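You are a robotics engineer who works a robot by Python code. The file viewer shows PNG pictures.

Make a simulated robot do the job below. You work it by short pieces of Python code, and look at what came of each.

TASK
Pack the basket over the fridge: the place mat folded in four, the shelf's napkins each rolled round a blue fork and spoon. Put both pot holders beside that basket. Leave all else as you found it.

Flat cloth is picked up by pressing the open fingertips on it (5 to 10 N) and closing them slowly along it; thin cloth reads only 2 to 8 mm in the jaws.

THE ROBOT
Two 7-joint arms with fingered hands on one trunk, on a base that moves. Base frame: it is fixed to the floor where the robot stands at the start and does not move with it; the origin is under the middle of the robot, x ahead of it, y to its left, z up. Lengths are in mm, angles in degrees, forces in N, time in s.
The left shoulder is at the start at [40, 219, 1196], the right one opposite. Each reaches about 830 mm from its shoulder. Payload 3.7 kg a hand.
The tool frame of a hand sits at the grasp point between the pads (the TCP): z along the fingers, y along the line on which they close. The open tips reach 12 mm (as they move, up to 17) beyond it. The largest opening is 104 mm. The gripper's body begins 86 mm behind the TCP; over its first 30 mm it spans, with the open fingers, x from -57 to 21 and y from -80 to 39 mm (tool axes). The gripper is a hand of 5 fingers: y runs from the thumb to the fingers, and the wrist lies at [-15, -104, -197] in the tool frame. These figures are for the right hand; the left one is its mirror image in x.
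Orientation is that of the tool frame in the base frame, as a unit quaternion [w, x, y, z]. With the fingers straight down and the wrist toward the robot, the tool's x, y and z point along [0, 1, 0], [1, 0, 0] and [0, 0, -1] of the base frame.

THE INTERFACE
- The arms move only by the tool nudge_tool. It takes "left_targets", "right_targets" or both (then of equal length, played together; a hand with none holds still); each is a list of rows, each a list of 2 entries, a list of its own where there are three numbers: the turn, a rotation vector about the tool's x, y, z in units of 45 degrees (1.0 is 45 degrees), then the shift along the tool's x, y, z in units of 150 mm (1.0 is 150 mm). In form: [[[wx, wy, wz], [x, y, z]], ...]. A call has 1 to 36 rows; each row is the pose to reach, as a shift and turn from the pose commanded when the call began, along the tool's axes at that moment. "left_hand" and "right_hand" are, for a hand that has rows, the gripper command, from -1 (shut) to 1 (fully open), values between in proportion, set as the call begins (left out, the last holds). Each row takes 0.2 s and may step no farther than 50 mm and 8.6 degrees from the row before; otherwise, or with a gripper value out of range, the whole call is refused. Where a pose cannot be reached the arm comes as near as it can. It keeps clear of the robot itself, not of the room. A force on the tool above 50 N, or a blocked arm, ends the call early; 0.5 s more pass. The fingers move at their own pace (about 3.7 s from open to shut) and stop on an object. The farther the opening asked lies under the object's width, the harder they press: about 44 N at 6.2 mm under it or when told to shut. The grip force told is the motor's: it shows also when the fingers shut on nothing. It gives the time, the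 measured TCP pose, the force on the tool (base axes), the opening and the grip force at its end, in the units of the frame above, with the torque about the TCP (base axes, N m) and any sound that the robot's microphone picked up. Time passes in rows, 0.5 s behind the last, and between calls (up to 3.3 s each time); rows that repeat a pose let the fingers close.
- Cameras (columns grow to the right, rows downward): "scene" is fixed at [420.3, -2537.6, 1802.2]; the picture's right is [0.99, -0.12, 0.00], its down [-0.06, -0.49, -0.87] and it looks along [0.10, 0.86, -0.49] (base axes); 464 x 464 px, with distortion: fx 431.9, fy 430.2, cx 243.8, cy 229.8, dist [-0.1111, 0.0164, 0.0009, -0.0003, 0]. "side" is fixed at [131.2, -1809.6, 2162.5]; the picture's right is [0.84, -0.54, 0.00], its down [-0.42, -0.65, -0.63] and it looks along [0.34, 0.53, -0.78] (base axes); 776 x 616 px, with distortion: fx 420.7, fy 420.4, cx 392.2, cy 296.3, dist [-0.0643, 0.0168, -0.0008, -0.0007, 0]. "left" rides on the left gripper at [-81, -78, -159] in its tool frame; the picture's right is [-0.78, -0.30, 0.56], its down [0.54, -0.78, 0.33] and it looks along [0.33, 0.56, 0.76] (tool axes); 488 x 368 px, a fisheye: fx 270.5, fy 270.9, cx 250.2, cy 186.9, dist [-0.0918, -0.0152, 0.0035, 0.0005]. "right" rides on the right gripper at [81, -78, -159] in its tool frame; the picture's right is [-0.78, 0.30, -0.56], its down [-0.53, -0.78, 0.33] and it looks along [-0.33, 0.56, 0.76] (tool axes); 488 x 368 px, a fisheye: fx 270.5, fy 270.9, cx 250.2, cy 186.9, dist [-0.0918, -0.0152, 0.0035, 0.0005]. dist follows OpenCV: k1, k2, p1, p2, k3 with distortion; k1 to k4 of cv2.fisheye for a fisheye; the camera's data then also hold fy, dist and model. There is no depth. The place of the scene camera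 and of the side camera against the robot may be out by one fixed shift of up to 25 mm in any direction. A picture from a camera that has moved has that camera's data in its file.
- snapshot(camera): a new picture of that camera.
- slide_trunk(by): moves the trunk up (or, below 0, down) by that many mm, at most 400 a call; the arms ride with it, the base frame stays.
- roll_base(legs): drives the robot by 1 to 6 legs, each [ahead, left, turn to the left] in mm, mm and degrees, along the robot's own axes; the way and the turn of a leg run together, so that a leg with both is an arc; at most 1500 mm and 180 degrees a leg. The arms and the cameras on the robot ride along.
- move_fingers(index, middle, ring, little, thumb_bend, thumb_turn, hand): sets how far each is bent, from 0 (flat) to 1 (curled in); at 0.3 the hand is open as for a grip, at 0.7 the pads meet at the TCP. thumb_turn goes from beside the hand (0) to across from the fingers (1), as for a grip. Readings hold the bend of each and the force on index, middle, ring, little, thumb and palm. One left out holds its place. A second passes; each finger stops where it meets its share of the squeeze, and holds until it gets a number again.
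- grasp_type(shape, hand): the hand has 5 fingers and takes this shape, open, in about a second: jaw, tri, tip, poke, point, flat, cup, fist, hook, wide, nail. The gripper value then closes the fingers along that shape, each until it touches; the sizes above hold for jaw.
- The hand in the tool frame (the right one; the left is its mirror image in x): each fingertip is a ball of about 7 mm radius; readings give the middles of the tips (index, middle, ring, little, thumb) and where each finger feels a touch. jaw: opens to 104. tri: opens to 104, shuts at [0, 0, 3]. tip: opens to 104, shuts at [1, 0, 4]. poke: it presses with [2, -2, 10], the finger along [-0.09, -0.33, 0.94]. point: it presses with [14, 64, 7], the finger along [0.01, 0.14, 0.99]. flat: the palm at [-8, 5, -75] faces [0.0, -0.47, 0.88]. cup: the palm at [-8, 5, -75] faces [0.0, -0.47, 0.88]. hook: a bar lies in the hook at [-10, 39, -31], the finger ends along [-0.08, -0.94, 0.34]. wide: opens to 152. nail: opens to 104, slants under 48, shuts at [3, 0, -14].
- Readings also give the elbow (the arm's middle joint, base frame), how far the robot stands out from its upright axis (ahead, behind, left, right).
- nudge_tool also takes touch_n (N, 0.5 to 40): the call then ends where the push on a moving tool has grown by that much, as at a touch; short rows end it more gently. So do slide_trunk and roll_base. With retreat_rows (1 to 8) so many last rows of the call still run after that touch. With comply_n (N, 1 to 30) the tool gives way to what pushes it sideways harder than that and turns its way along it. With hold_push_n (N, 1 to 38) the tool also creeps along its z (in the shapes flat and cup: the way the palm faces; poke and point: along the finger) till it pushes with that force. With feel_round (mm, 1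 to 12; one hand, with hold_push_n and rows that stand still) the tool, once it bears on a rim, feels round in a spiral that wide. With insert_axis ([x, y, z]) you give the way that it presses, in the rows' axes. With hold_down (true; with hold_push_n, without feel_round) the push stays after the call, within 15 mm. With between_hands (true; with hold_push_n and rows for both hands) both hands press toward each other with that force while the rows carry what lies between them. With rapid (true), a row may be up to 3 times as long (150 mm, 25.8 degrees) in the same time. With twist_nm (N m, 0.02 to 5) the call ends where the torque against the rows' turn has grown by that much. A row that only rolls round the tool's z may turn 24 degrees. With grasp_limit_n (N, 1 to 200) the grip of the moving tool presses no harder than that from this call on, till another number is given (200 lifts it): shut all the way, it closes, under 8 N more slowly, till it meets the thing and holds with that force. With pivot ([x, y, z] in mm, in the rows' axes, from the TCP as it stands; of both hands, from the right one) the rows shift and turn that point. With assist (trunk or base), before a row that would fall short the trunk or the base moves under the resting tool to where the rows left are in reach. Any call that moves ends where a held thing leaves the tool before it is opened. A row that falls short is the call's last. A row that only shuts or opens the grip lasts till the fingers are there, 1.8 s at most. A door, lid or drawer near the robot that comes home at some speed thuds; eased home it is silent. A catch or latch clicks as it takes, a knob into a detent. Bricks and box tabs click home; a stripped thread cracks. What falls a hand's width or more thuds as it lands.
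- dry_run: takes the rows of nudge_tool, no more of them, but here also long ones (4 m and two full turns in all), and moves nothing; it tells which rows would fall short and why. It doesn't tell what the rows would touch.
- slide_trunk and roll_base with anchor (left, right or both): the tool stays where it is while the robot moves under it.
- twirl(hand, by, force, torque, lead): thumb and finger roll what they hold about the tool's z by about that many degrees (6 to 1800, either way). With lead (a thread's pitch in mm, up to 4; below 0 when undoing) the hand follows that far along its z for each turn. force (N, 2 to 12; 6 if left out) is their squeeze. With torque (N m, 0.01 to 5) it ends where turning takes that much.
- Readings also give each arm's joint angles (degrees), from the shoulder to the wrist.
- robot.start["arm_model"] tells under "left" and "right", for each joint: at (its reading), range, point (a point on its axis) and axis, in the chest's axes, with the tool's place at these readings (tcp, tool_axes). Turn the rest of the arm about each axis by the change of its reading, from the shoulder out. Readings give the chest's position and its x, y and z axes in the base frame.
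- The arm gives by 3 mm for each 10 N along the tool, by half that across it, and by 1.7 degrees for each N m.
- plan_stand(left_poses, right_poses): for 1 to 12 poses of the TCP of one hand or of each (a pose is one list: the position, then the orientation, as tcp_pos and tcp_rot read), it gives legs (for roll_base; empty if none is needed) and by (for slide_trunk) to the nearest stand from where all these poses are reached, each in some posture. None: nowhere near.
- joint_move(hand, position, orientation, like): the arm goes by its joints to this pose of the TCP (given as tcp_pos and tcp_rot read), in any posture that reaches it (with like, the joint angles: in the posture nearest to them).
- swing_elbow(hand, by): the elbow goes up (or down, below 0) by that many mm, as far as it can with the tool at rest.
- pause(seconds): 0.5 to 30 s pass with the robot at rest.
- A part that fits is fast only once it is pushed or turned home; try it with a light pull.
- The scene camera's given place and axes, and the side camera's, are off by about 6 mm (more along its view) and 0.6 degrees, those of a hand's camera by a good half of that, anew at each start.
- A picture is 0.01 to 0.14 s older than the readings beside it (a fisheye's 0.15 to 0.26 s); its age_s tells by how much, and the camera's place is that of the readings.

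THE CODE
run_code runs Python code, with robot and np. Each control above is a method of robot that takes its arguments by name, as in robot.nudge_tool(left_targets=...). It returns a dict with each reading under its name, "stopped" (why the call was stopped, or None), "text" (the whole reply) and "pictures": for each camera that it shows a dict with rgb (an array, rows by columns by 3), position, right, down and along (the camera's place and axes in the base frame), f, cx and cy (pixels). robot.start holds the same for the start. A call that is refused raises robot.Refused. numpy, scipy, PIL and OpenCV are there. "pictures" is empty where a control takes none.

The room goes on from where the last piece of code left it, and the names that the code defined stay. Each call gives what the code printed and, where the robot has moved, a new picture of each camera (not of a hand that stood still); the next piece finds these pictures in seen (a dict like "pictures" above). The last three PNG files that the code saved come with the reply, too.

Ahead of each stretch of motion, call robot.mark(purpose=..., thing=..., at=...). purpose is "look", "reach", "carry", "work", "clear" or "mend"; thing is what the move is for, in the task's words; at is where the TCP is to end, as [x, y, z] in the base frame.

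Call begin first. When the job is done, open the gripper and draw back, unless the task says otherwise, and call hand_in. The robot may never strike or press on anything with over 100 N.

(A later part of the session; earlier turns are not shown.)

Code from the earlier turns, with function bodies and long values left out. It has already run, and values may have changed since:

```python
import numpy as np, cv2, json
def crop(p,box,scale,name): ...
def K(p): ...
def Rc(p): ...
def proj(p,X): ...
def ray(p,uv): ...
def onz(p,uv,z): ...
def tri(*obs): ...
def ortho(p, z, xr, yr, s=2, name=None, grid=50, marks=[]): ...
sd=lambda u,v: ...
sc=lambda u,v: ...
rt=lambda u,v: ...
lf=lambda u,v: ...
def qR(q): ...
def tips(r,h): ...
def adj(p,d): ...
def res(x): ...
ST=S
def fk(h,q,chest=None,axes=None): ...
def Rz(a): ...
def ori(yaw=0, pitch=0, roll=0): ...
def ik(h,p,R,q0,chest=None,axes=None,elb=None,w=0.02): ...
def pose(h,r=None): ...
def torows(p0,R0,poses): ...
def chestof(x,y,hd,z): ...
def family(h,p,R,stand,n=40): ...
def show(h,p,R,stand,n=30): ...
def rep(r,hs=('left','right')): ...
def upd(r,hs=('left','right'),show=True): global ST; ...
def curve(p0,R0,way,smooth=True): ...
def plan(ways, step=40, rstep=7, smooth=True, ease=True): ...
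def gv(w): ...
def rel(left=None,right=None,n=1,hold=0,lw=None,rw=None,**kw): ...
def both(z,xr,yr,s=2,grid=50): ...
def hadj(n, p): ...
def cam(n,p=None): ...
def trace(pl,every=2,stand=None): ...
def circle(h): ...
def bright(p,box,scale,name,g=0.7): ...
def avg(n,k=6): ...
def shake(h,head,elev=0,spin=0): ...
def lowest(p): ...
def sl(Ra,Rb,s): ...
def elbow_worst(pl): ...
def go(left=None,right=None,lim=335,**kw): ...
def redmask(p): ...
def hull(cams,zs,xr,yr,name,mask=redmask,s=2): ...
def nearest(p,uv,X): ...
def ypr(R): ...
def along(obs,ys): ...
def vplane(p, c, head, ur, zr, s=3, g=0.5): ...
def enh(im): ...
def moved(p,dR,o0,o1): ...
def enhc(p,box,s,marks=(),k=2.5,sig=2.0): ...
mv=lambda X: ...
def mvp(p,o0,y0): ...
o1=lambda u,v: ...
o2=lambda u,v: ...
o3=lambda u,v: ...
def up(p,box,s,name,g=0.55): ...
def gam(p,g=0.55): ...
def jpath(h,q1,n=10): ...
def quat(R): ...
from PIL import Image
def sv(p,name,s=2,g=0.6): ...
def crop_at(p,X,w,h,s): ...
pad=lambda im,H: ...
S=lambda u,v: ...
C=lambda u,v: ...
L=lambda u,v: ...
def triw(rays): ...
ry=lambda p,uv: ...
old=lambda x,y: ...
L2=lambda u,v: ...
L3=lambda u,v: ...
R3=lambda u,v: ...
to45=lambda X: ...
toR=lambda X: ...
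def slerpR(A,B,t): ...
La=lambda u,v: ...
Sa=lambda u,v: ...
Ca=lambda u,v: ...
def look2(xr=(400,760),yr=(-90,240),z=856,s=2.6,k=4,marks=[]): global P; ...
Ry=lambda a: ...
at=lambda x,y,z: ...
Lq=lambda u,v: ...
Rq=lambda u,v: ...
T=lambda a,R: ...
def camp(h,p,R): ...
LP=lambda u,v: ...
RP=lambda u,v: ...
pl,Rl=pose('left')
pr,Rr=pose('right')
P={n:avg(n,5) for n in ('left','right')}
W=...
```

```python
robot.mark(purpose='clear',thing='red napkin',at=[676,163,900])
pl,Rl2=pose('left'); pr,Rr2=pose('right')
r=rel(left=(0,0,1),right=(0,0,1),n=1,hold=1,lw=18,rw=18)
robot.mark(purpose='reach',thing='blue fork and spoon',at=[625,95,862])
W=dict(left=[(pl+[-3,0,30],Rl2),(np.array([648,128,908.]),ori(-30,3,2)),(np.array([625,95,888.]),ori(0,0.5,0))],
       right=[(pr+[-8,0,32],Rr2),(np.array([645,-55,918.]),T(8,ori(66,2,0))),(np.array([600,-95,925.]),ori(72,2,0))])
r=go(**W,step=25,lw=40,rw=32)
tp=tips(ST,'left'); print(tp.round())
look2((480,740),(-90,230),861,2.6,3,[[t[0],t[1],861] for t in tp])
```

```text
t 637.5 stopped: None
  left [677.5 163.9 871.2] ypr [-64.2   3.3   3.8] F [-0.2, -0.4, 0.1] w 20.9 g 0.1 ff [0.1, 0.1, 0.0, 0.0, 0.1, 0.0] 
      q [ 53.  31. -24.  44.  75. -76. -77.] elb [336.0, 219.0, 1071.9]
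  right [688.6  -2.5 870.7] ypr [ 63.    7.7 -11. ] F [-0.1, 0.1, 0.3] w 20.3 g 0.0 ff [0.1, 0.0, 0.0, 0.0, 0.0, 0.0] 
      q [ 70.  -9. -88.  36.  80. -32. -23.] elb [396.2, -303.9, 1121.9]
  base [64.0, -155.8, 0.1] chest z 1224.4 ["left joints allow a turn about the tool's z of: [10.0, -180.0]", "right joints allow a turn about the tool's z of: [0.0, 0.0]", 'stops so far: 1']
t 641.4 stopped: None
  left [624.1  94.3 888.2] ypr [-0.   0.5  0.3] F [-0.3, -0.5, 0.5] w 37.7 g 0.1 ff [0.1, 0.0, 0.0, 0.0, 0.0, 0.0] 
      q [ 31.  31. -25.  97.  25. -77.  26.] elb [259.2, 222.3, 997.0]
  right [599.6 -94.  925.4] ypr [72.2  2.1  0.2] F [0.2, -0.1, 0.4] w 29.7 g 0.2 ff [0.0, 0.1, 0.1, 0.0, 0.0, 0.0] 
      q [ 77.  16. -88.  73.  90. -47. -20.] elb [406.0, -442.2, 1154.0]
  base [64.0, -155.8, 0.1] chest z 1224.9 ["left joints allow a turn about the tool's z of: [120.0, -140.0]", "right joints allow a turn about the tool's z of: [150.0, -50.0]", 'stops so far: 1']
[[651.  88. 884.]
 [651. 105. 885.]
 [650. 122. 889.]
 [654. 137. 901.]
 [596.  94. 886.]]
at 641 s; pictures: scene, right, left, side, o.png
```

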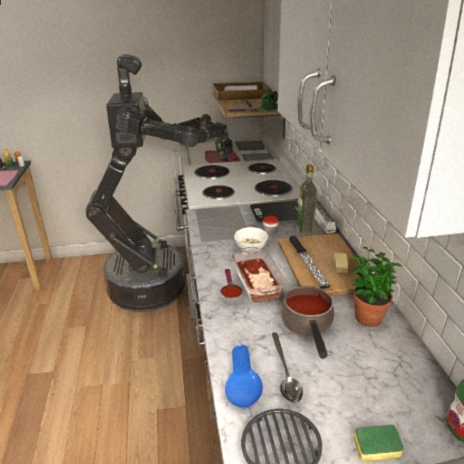

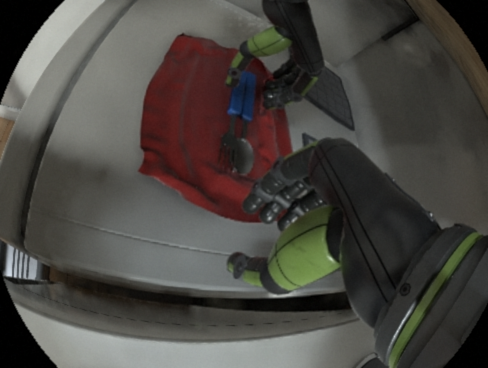

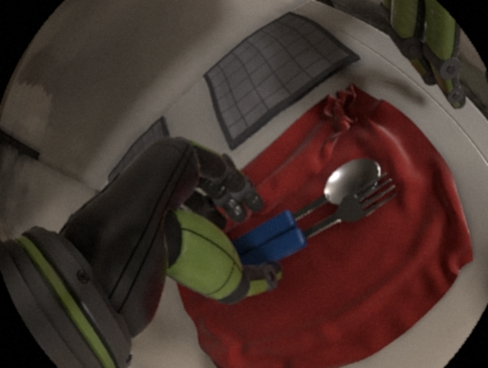

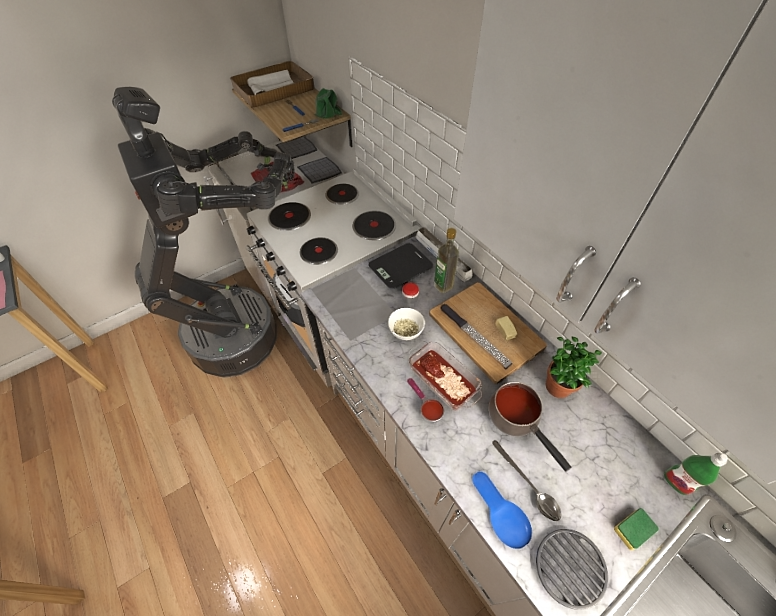

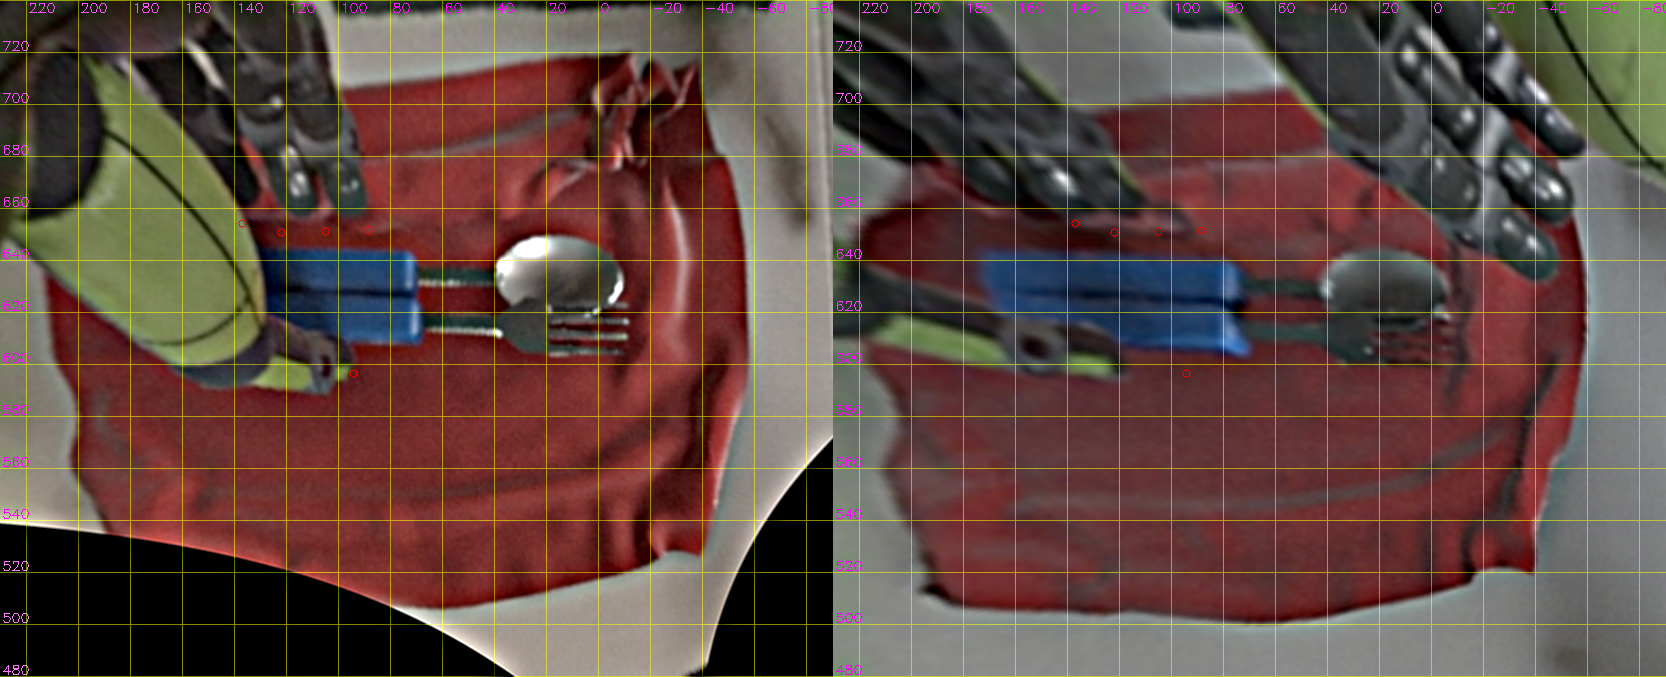

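```python
def goon(**kw):
    # like go(), but goes on to the last waypoint if the call only stopped because a fingertip left the cloth
    r=go(**kw)
    if r['stopped'] and 'left the tool' in r['stopped'] and r['left_grasp_force']>5 and r['left_width']>20:
        k=dict(kw); k['left']=kw['left'][1:]; r=go(**k)
    return r
R=ori(-1,0.3,0)
r=go(left=[(np.array([625.5,94,872.]),R),(np.array([625.5,94,861.8]),R)],step=14,touch_n=1.5)
r=rel(left=(0,0,0),hold=3,lw=0,grasp_limit_n=9)
robot.mark(purpose='carry',thing='blue fork and spoon',at=[593,94,862])
R2=ori(6,0.3,0)
r=goon(left=[(np.array([623,94,874.]),R),(np.array([596,94,873.]),R2),(np.array([593,94,862.3]),R2)],step=12)
look2((480,740),(-90,230),859,2.6,3,[])
```

```text
t 642.8 stopped: None
  left [625.6  94.1 862. ] ypr [-0.8  0.1 -0.2] F [0.1, -0.2, 1.8] w 37.8 g 0.1 ff [0.1, 0.1, 0.1, 0.1, 0.0, 0.0] 
      q [ 29.  31. -26.  93.  25. -72.  24.] elb [254.2, 219.1, 992.0]
  base [64.0, -155.8, 0.1] chest z 1224.9 ["left joints allow a turn about the tool's z of: [110.0, -130.0]", 'stops so far: 1']
t 644.9 stopped: None
  left [625.6  94.  861.6] ypr [-0.8  0.1 -0.2] F [-0.1, -0.1, 3.1] w 28.6 g 8.7 ff [5.7, 2.6, 1.9, 0.1, 10.0, 0.0] 
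      q [ 29.  31. -26.  93.  25. -72.  24.] elb [254.0, 217.9, 991.9]
  base [64.0, -155.8, 0.1] chest z 1224.9 ["left joints allow a turn about the tool's z of: [110.0, -130.0]", 'stops so far: 1']
t 645.9 stopped: stopped in row 3 (left hand): the held thing left the tool; the commanded pose is now the measured one
  left [614.8  94.1 873.4] ypr [1.1 0.6 0.2] F [-0.3, -0.1, -0.4] w 28.6 g 8.8 ff [5.6, 2.5, 1.5, 0.0, 9.6, 0.0] 
      q [ 28.  31. -25.  98.  23. -76.  27.] elb [248.2, 222.0, 990.0]
  base [64.0, -155.8, 0.1] chest z 1224.9 ["left joints allow a turn about the tool's z of: [120.0, -140.0]", 'stops so far: 1', 'stopped in row 3 (left hand): the held thing left the tool; the commanded pose is now the measured one']
t 647.5 stopped: None
  left [593.   94.6 861.8] ypr [5.9 0.4 0.1] F [-0.2, -0.2, 0.5] w 28.4 g 8.8 ff [5.6, 2.9, 1.1, 0.0, 9.6, 0.0] 
      q [ 23.  31. -24. 102.  18. -78.  33.] elb [230.0, 221.9, 979.8]
  base [64.0, -155.8, 0.1] chest z 1224.9 ["left joints allow a turn about the tool's z of: [150.0, -170.0]", 'stops so far: 1']
at 647 s; pictures: scene, left, side, o.png
```

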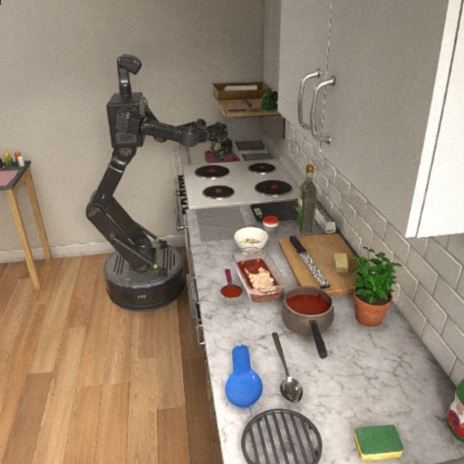

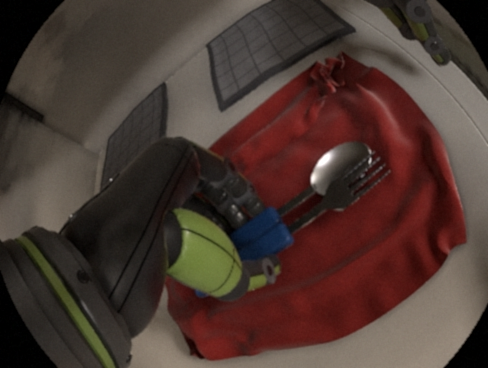

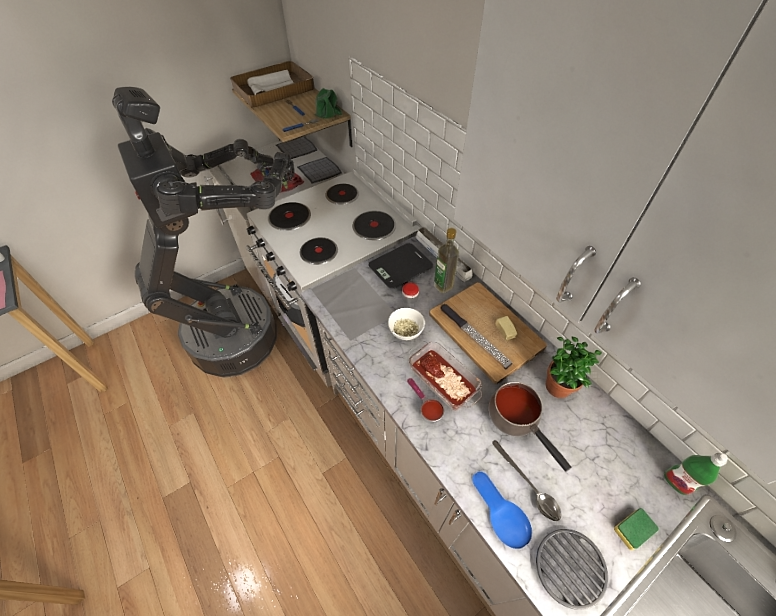

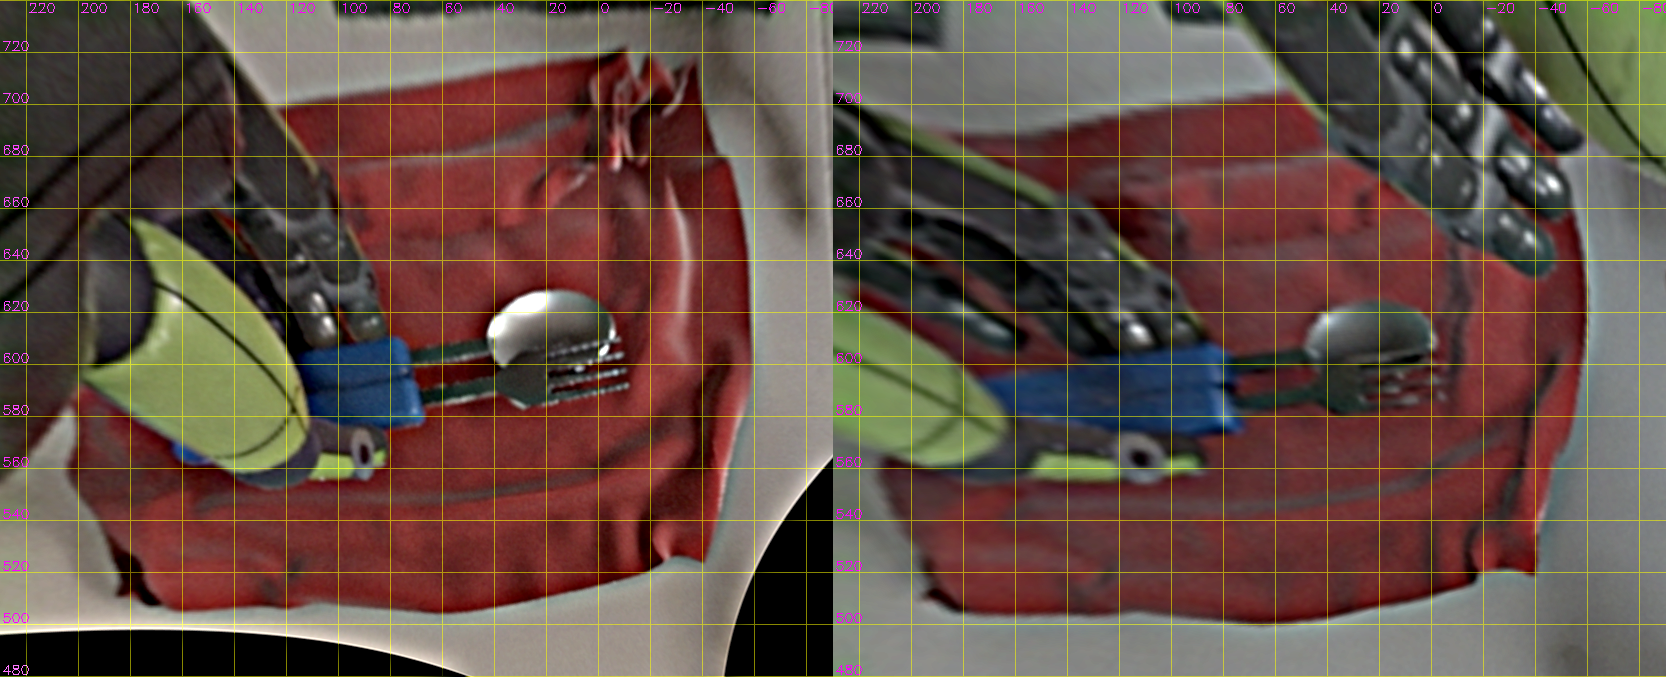

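```python
R2=ori(3.5,0.3,0)
r=go(left=[(np.array([594,94,866.]),ori(5,0.3,0)),(np.array([595,94,862.]),R2)],step=6)
r=rel(left=(0,0,0),hold=1,lw=36)
robot.mark(purpose='reach',thing='red napkin',at=[514,150,895])
pl,Rl2=pose('left'); pr,Rr2=pose('right')
W=dict(left=[(pl+[0,0,26],Rl2),(np.array([550,128,905.]),ori(-40,2,0)),(np.array([514,152,897.]),ori(-82,1,0))],
       right=[(pr+[-10,8,-3],Rr2),(np.array([560,-50,910.]),ori(80,2,0)),(np.array([526,-8,897.]),ori(92,1,0))])
pl_=go(**W,step=25,dry=True); print(elbow_worst(pl_))
```

```text
t 648.0 stopped: stopped in row 2 (left hand): the held thing left the tool; the commanded pose is now the measured one
  left [595.7  93.6 864. ] ypr [ 4.4  0.3 -0. ] F [-0.1, -0.3, -0.1] w 28.4 g 9.3 ff [5.6, 2.8, 1.2, 0.1, 9.7, 0.0] 
      q [ 24.  32. -24. 102.  20. -77.  32.] elb [232.2, 223.1, 982.0]
  base [64.0, -155.8, 0.1] chest z 1224.9 ["left joints allow a turn about the tool's z of: [150.0, -160.0]", 'stops so far: 1', 'stopped in row 2 (left hand): the held thing left the tool; the commanded pose is now the measured one']
t 649.1 stopped: None
  left [595.3  93.9 863.9] ypr [ 4.4  0.3 -0. ] F [-0.2, -0.3, 0.6] w 35.0 g 0.2 ff [0.1, 0.0, 0.0, 0.0, 0.1, 0.0] 
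      q [ 24.  32. -24. 102.  20. -77.  32.] elb [232.2, 223.1, 982.0]
  base [64.0, -155.8, 0.1] chest z 1224.9 ["left joints allow a turn about the tool's z of: [150.0, -160.0]", 'stops so far: 1']
15 rows: every row is in reach
304.8247423541018
at 649 s; pictures: scene, left, side
```

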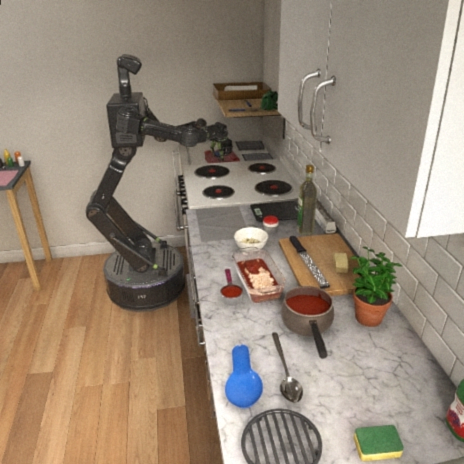

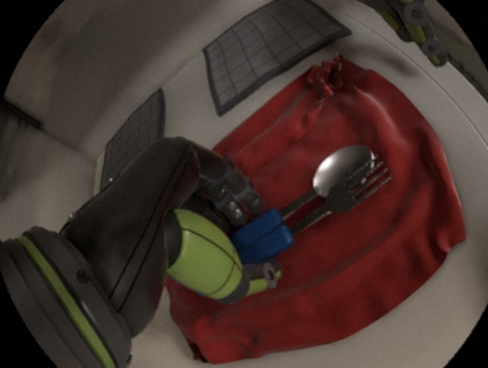

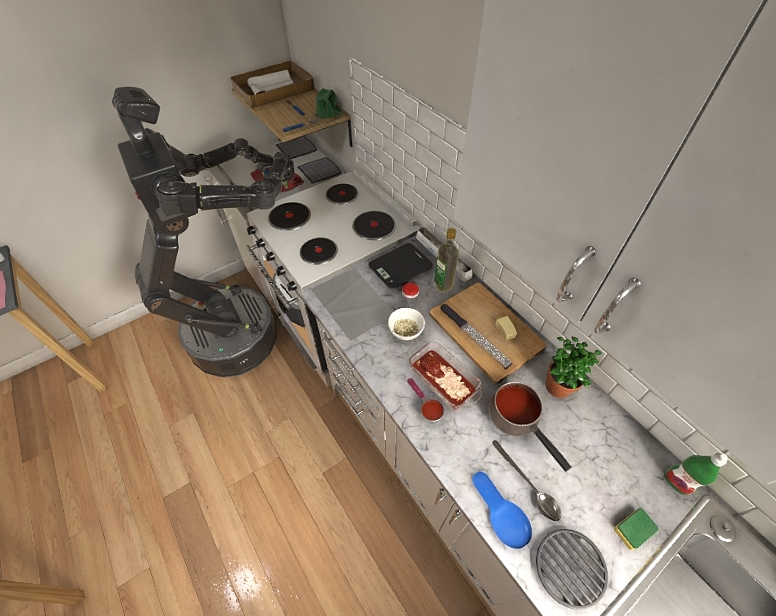

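```python
r=go(**W,step=25,grasp_limit_n=200)
r=upd(robot.grasp_type(shape='tip',hand='left'),('left',),show=False)
r=upd(robot.grasp_type(shape='tip',hand='right'),('left','right'))
print(np.array(ST['left_fingertips']),np.array(ST['right_fingertips']))
look2((470,660),(-90,230),854,2.6,4,[])
Image.fromarray(enhc(P['left'],(180,60,380,340),4)).save('l.png'); Image.fromarray(enhc(P['right'],(170,60,370,340),4)).save('r.png')
```

```text
t 652.6 stopped: None
  left [514.4 151.4 897. ] ypr [-82.    1.2   0.3] F [-0.5, -0.1, 0.7] w 35.1 g 0.0 ff [0.0, 0.0, 0.0, 0.1, 0.0, 0.0] 
      q [ 30.  50. -23.  87.  91. -86. -68.] elb [223.0, 303.8, 1053.9]
  right [525.9  -7.5 897.5] ypr [92.2  1.3 -0.3] F [0.5, 0.3, 0.2] w 29.7 g 0.1 ff [0.0, 0.1, 0.1, 0.0, 0.1, 0.0] 
      q [ 72.   4. -88.  70.  93. -51. -34.] elb [406.0, -376.1, 1127.9]
  base [64.0, -155.8, 0.1] chest z 1224.6 ["left joints allow a turn about the tool's z of: [120.0, -140.0]", "right joints allow a turn about the tool's z of: [130.0, -40.0]", 'stops so far: 1']
t 654.4 stopped: None
  left [514.6 151.4 897.1] ypr [-81.7   1.    0.2] F [-0.3, -0.2, 0.6] w 98.0 g 0.0 ff [0.1, 0.0, 0.0, 0.1, 0.0, 0.0] 
      q [ 30.  50. -23.  87.  90. -86. -68.] elb [223.0, 303.8, 1053.9]
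  right [526.3  -7.9 897.5] ypr [92.1  1.3 -0.1] F [0.4, 0.3, 0.0] w 104.0 g 0.0 ff [0.1, 0.1, 0.1, 0.0, 0.0, 0.0] 
      q [ 72.   4. -88.  70.  93. -51. -34.] elb [406.0, -376.1, 1127.9]
  base [64.0, -155.8, 0.1] chest z 1224.6 ['stops so far: 1']
[[ -1.1  57.7   3.1]
 [  9.3  -4.4 -46.2]
 [ 24.5  -7.3 -55.3]
 [ 37.3  -8.  -62.2]
 [ -0.7 -59.    1.5]] [[  0.4  57.4   2.1]
 [ -9.7  -4.5 -43.3]
 [-25.1  -7.3 -51. ]
 [-36.1  -9.2 -57.4]
 [ -0.7 -59.    2. ]]
at 654 s; pictures: scene, right, left, side, o.png, l.png, r.png
```

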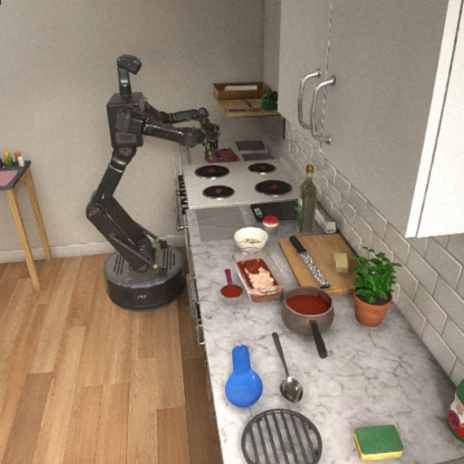

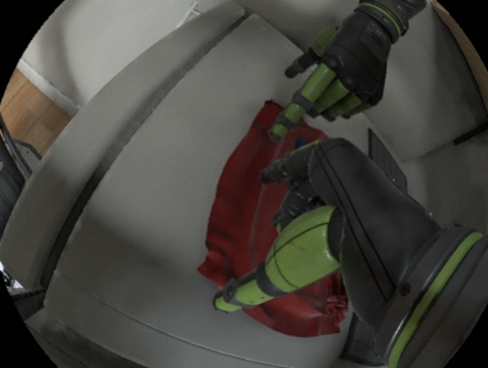

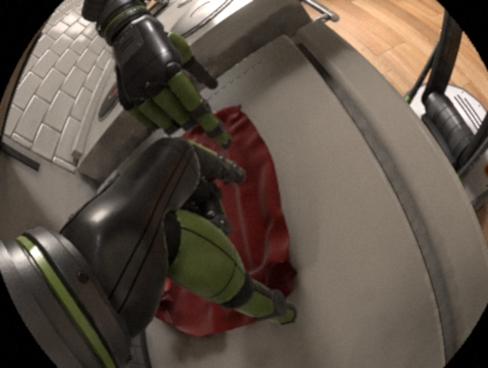

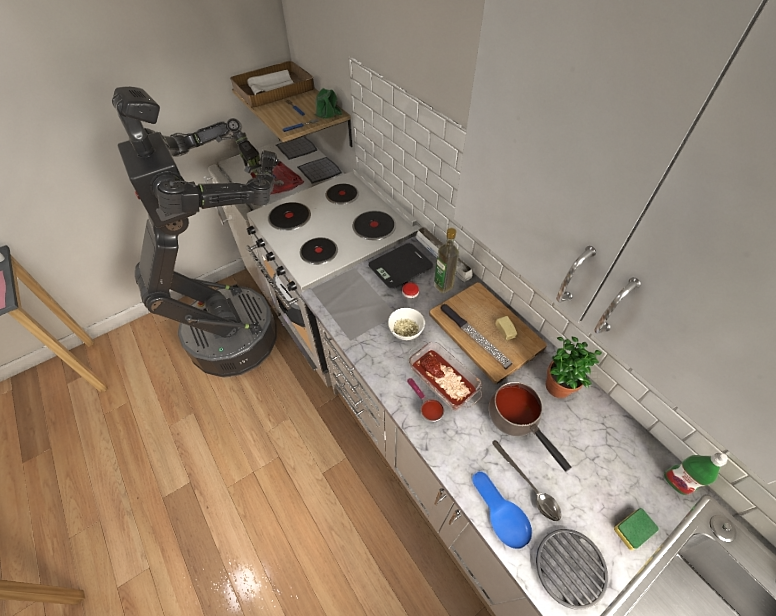

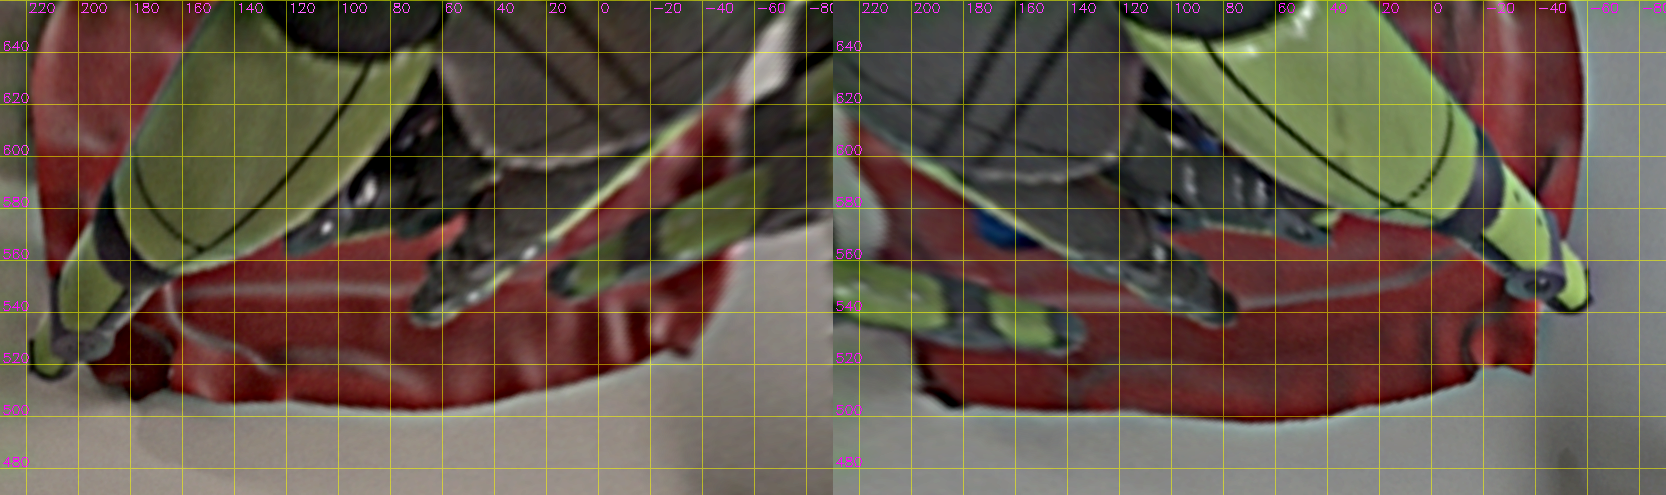

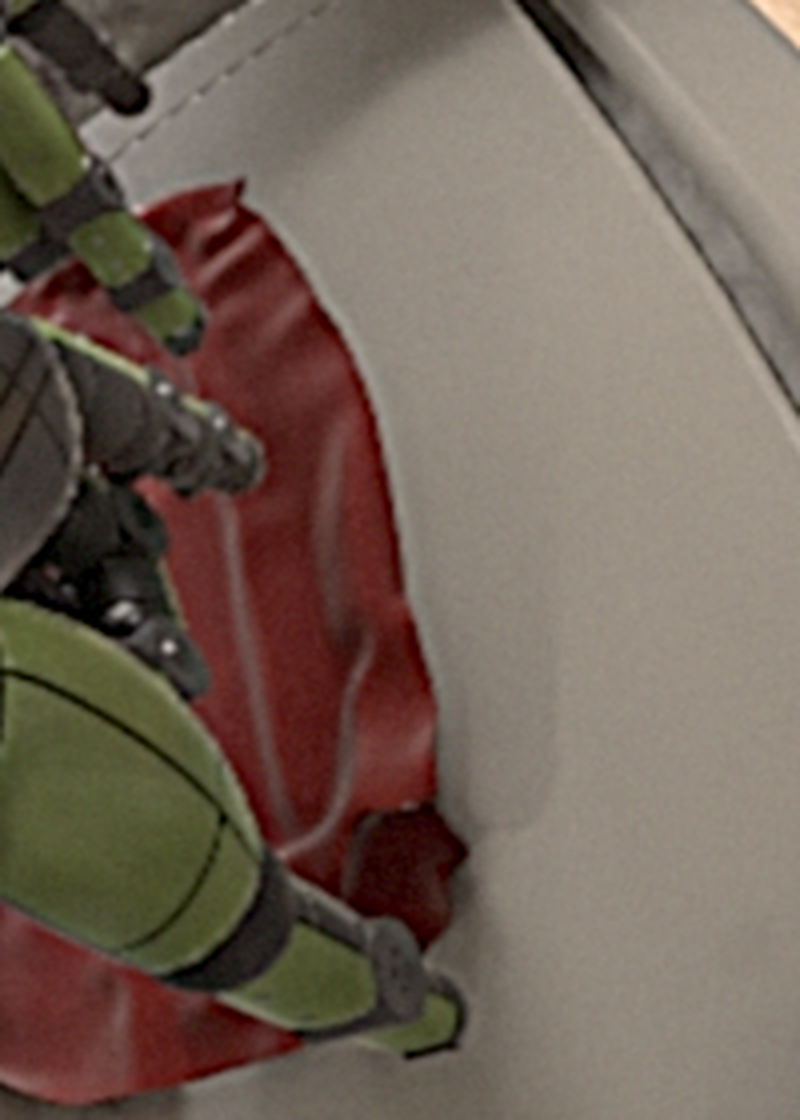

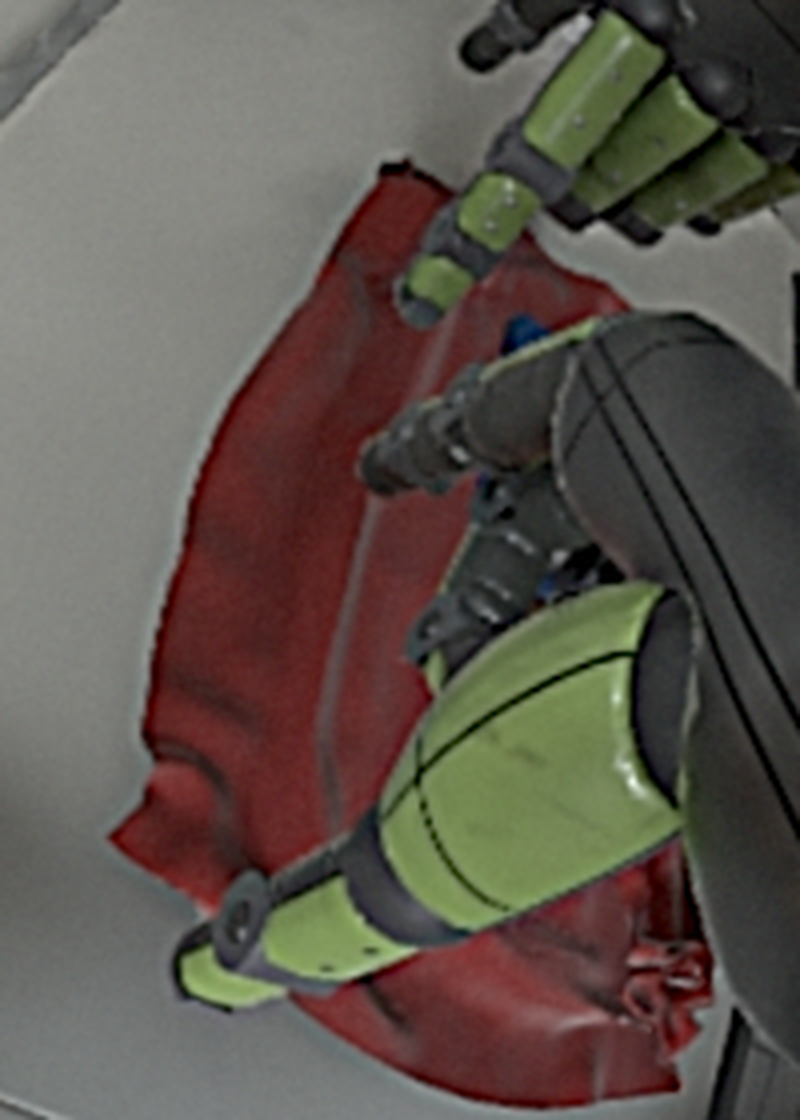

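```python
robot.mark(purpose='reach',thing='red napkin',at=[515,157,862])
W=dict(left=[(np.array([515,157,876.]),ori(-86,0,0))],right=[(np.array([520,-9,876.]),ori(97,0,0))])
r=go(**W,step=4,lw=31,rw=31,hold=5,ease=False)
tp=np.vstack([tips(ST,'left')[[0,4]],tips(ST,'right')[[0,4]]]); print(tp.round(1))
look2((470,580),(-70,220),854,3,3,[[t[0],t[1],854] for t in tp])
```

```text
t 656.7 stopped: None
  left [514.1 157.6 875.8] ypr [-86.3   0.1  -0. ] F [-0.3, -0.6, 0.4] w 30.8 g 0.0 ff [0.1, 0.0, 0.0, 0.0, 0.0, 0.0] 
      q [ 31.  49. -25.  83.  90. -87. -74.] elb [229.2, 297.9, 1051.0]
  right [519.8  -9.  875.8] ypr [96.8 -0.4  0.3] F [0.1, 0.4, 0.2] w 29.0 g 0.1 ff [0.1, 0.0, 0.0, 0.0, 0.0, 0.0] 
      q [ 71.   2. -89.  65.  96. -53. -42.] elb [404.0, -365.0, 1121.1]
  base [64.0, -155.8, 0.1] chest z 1224.8 ["left joints allow a turn about the tool's z of: [120.0, -150.0]", "right joints allow a turn about the tool's z of: [130.0, -40.0]", 'stops so far: 1']
[[515.  136.  872.1]
 [512.8 180.5 872.6]
 [517.3  12.9 871.7]
 [522.4 -32.4 873.4]]
at 657 s; pictures: scene, right, left, side, o.png
```

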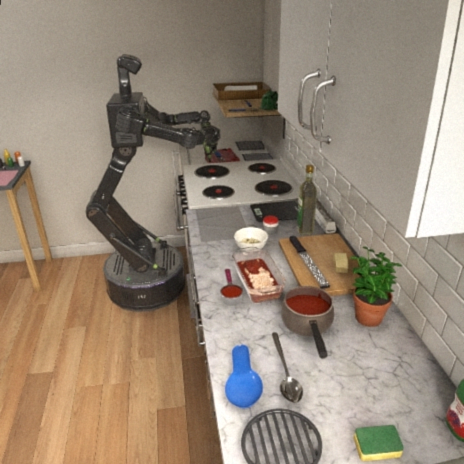

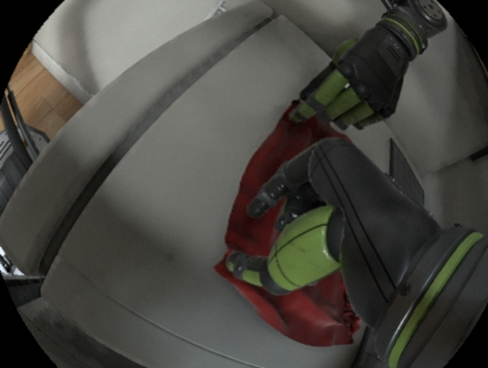

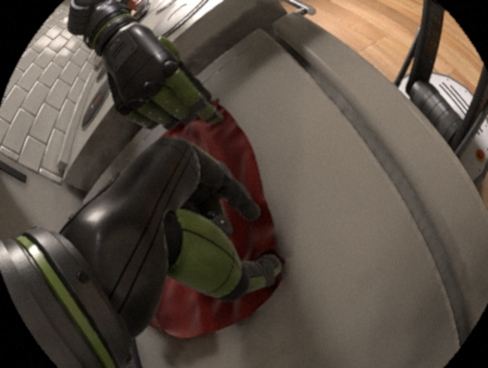

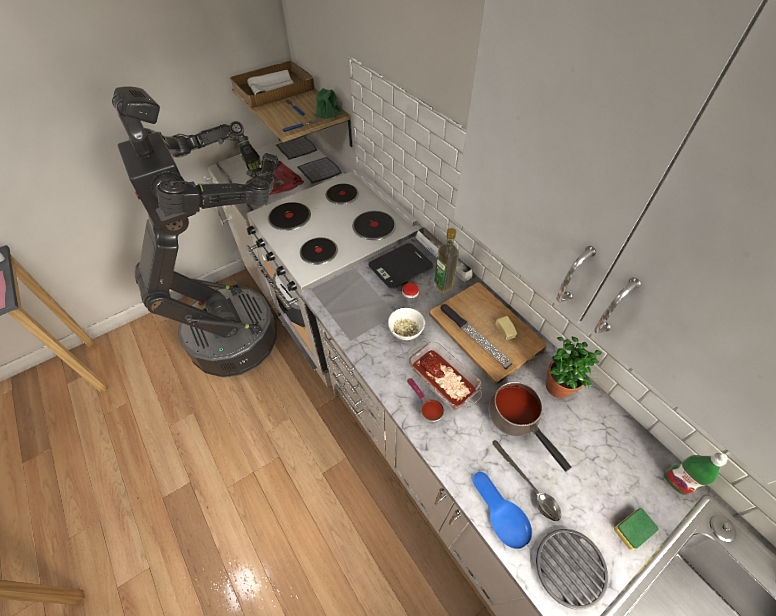

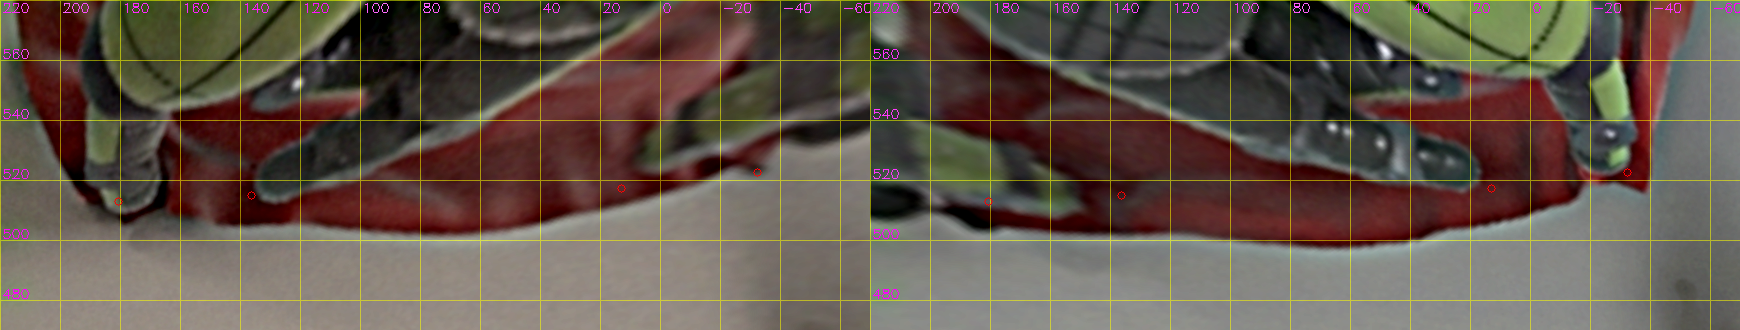

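```python
r=rel(left=(2,-2,-13),right=(4,2,-12),n=2,touch_n=3)
r=rel(left=(0,0,0),right=(0,0,0),hold=1,hold_push_n=6)
r=rel(left=(0,0,0),right=(0,0,0),hold=7,hold_push_n=6,lw=0,rw=0)
robot.mark(purpose='work',thing='red napkin',at=[530,155,890])
r=rel(left=(10,-1,26),right=(10,1,26),n=4)
print(np.array(ST['left_fingertips'])[[0,4]],np.array(ST['right_fingertips'])[[0,4]])
look2((470,680),(-90,230),856,2.6,3,[])
Image.fromarray(enhc(P['left'],(150,60,350,340),4)).save('l.png'); Image.fromarray(enhc(P['right'],(170,60,370,340),4)).save('r.png')
```

```text
t 658.1 stopped: stopped in row 2 (right hand): the force on the tool changed by as much as was asked; the commanded pose now lies on the row's line, as far along as the tool got
  left [515.9 154.9 863.8] ypr [-86.3   0.1  -0. ] F [-0.3, -0.3, 0.7] w 30.8 g 0.0 ff [0.0, 0.0, 0.0, 0.1, 0.0, 0.1] 
      q [ 30.  48. -25.  82.  89. -86. -76.] elb [231.1, 293.9, 1046.1]
  right [523.2  -7.  864.7] ypr [96.8 -0.3  0.2] F [0.1, 0.0, 1.4] w 29.3 g 0.0 ff [0.8, 0.1, 0.1, 0.1, 0.0, 0.0] 
      q [ 69.   1. -89.  63.  96. -52. -44.] elb [401.0, -357.9, 1114.1]
  base [64.0, -155.8, 0.1] chest z 1224.8 ["left joints allow a turn about the tool's z of: [120.0, -200.0]", "right joints allow a turn about the tool's z of: [130.0, -30.0]", 'stops so far: 1', "stopped in row 2 (right hand): the force on the tool changed by as much as was asked; the commanded pose now lies on the row's line, as far along as the tool got"]
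t 659.0 stopped: None
  left [516.5 156.2 862.6] ypr [-86.3   0.    0.1] F [-1.0, -0.1, 5.9] w 31.1 g 0.1 ff [0.1, 0.0, 0.1, 0.1, 0.0, 0.0] 
      q [ 31.  48. -25.  81.  89. -86. -76.] elb [231.2, 293.0, 1046.0]
  right [523.1  -6.6 864.4] ypr [96.8 -0.2  0.2] F [0.0, -0.1, 3.7] w 32.1 g 0.1 ff [3.2, 0.0, 0.1, 0.0, 0.1, 0.0] 
      q [ 69.   1. -89.  62.  96. -52. -44.] elb [401.0, -356.9, 1113.9]
  base [64.0, -155.8, 0.1] chest z 1224.9 ["left joints allow a turn about the tool's z of: [120.0, -200.0]", "right joints allow a turn about the tool's z of: [130.0, -30.0]", 'stops so far: 1']
t 663.1 stopped: None
  left [516.3 156.1 862.1] ypr [-86.4   0.3   0.1] F [-1.0, -0.1, 6.7] w 7.1 g 44.3 ff [0.4, 0.0, 0.1, 0.0, 0.0, 0.0] 
      q [ 30.  48. -25.  81.  89. -86. -76.] elb [231.0, 293.1, 1045.2]
  right [523.2  -6.5 866.1] ypr [96.8  0.   0.2] F [0.3, -1.2, 6.2] w 0.0 g 44.2 ff [5.4, 0.0, 0.1, 0.0, 0.0, 0.0] 
      q [ 69.   1. -88.  62.  96. -52. -44.] elb [401.1, -358.0, 1114.0]
  base [64.0, -155.8, 0.1] chest z 1224.8 ["left joints allow a turn about the tool's z of: [120.0, -200.0]", "right joints allow a turn about the tool's z of: [130.0, -30.0]", 'stops so far: 1']
t 664.4 stopped: None
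  left [526.7 154.4 885.3] ypr [-86.3   0.1  -0. ] F [-0.4, -0.5, 0.2] w 7.1 g 44.2 ff [0.0, 0.0, 0.0, 0.1, 0.0, 0.1] 
      q [ 34.  48. -25.  81.  89. -89. -74.] elb [242.0, 291.9, 1052.9]
  right [533.1  -6.1 889.7] ypr [96.8 -0.4  0.3] F [0.0, 0.0, 0.0] w 0.0 g 44.0 ff [0.0, 0.0, 0.0, 0.1, 0.0, 0.1] 
      q [ 72.   0. -87.  62.  97. -55. -44.] elb [405.1, -356.8, 1126.1]
  base [64.0, -155.8, 0.1] chest z 1224.9 ["left joints allow a turn about the tool's z of: [120.0, -150.0]", "right joints allow a turn about the tool's z of: [130.0, -30.0]", 'stops so far: 1']
[[ 0.5 16.2  4.2]
 [-2.6  6.5 -0.5]] [[-0.5 15.4  5.2]
 [-0.2  5.2  0.6]]
at 665 s; pictures: scene, right, left, side, o.png, l.png, r.png
```

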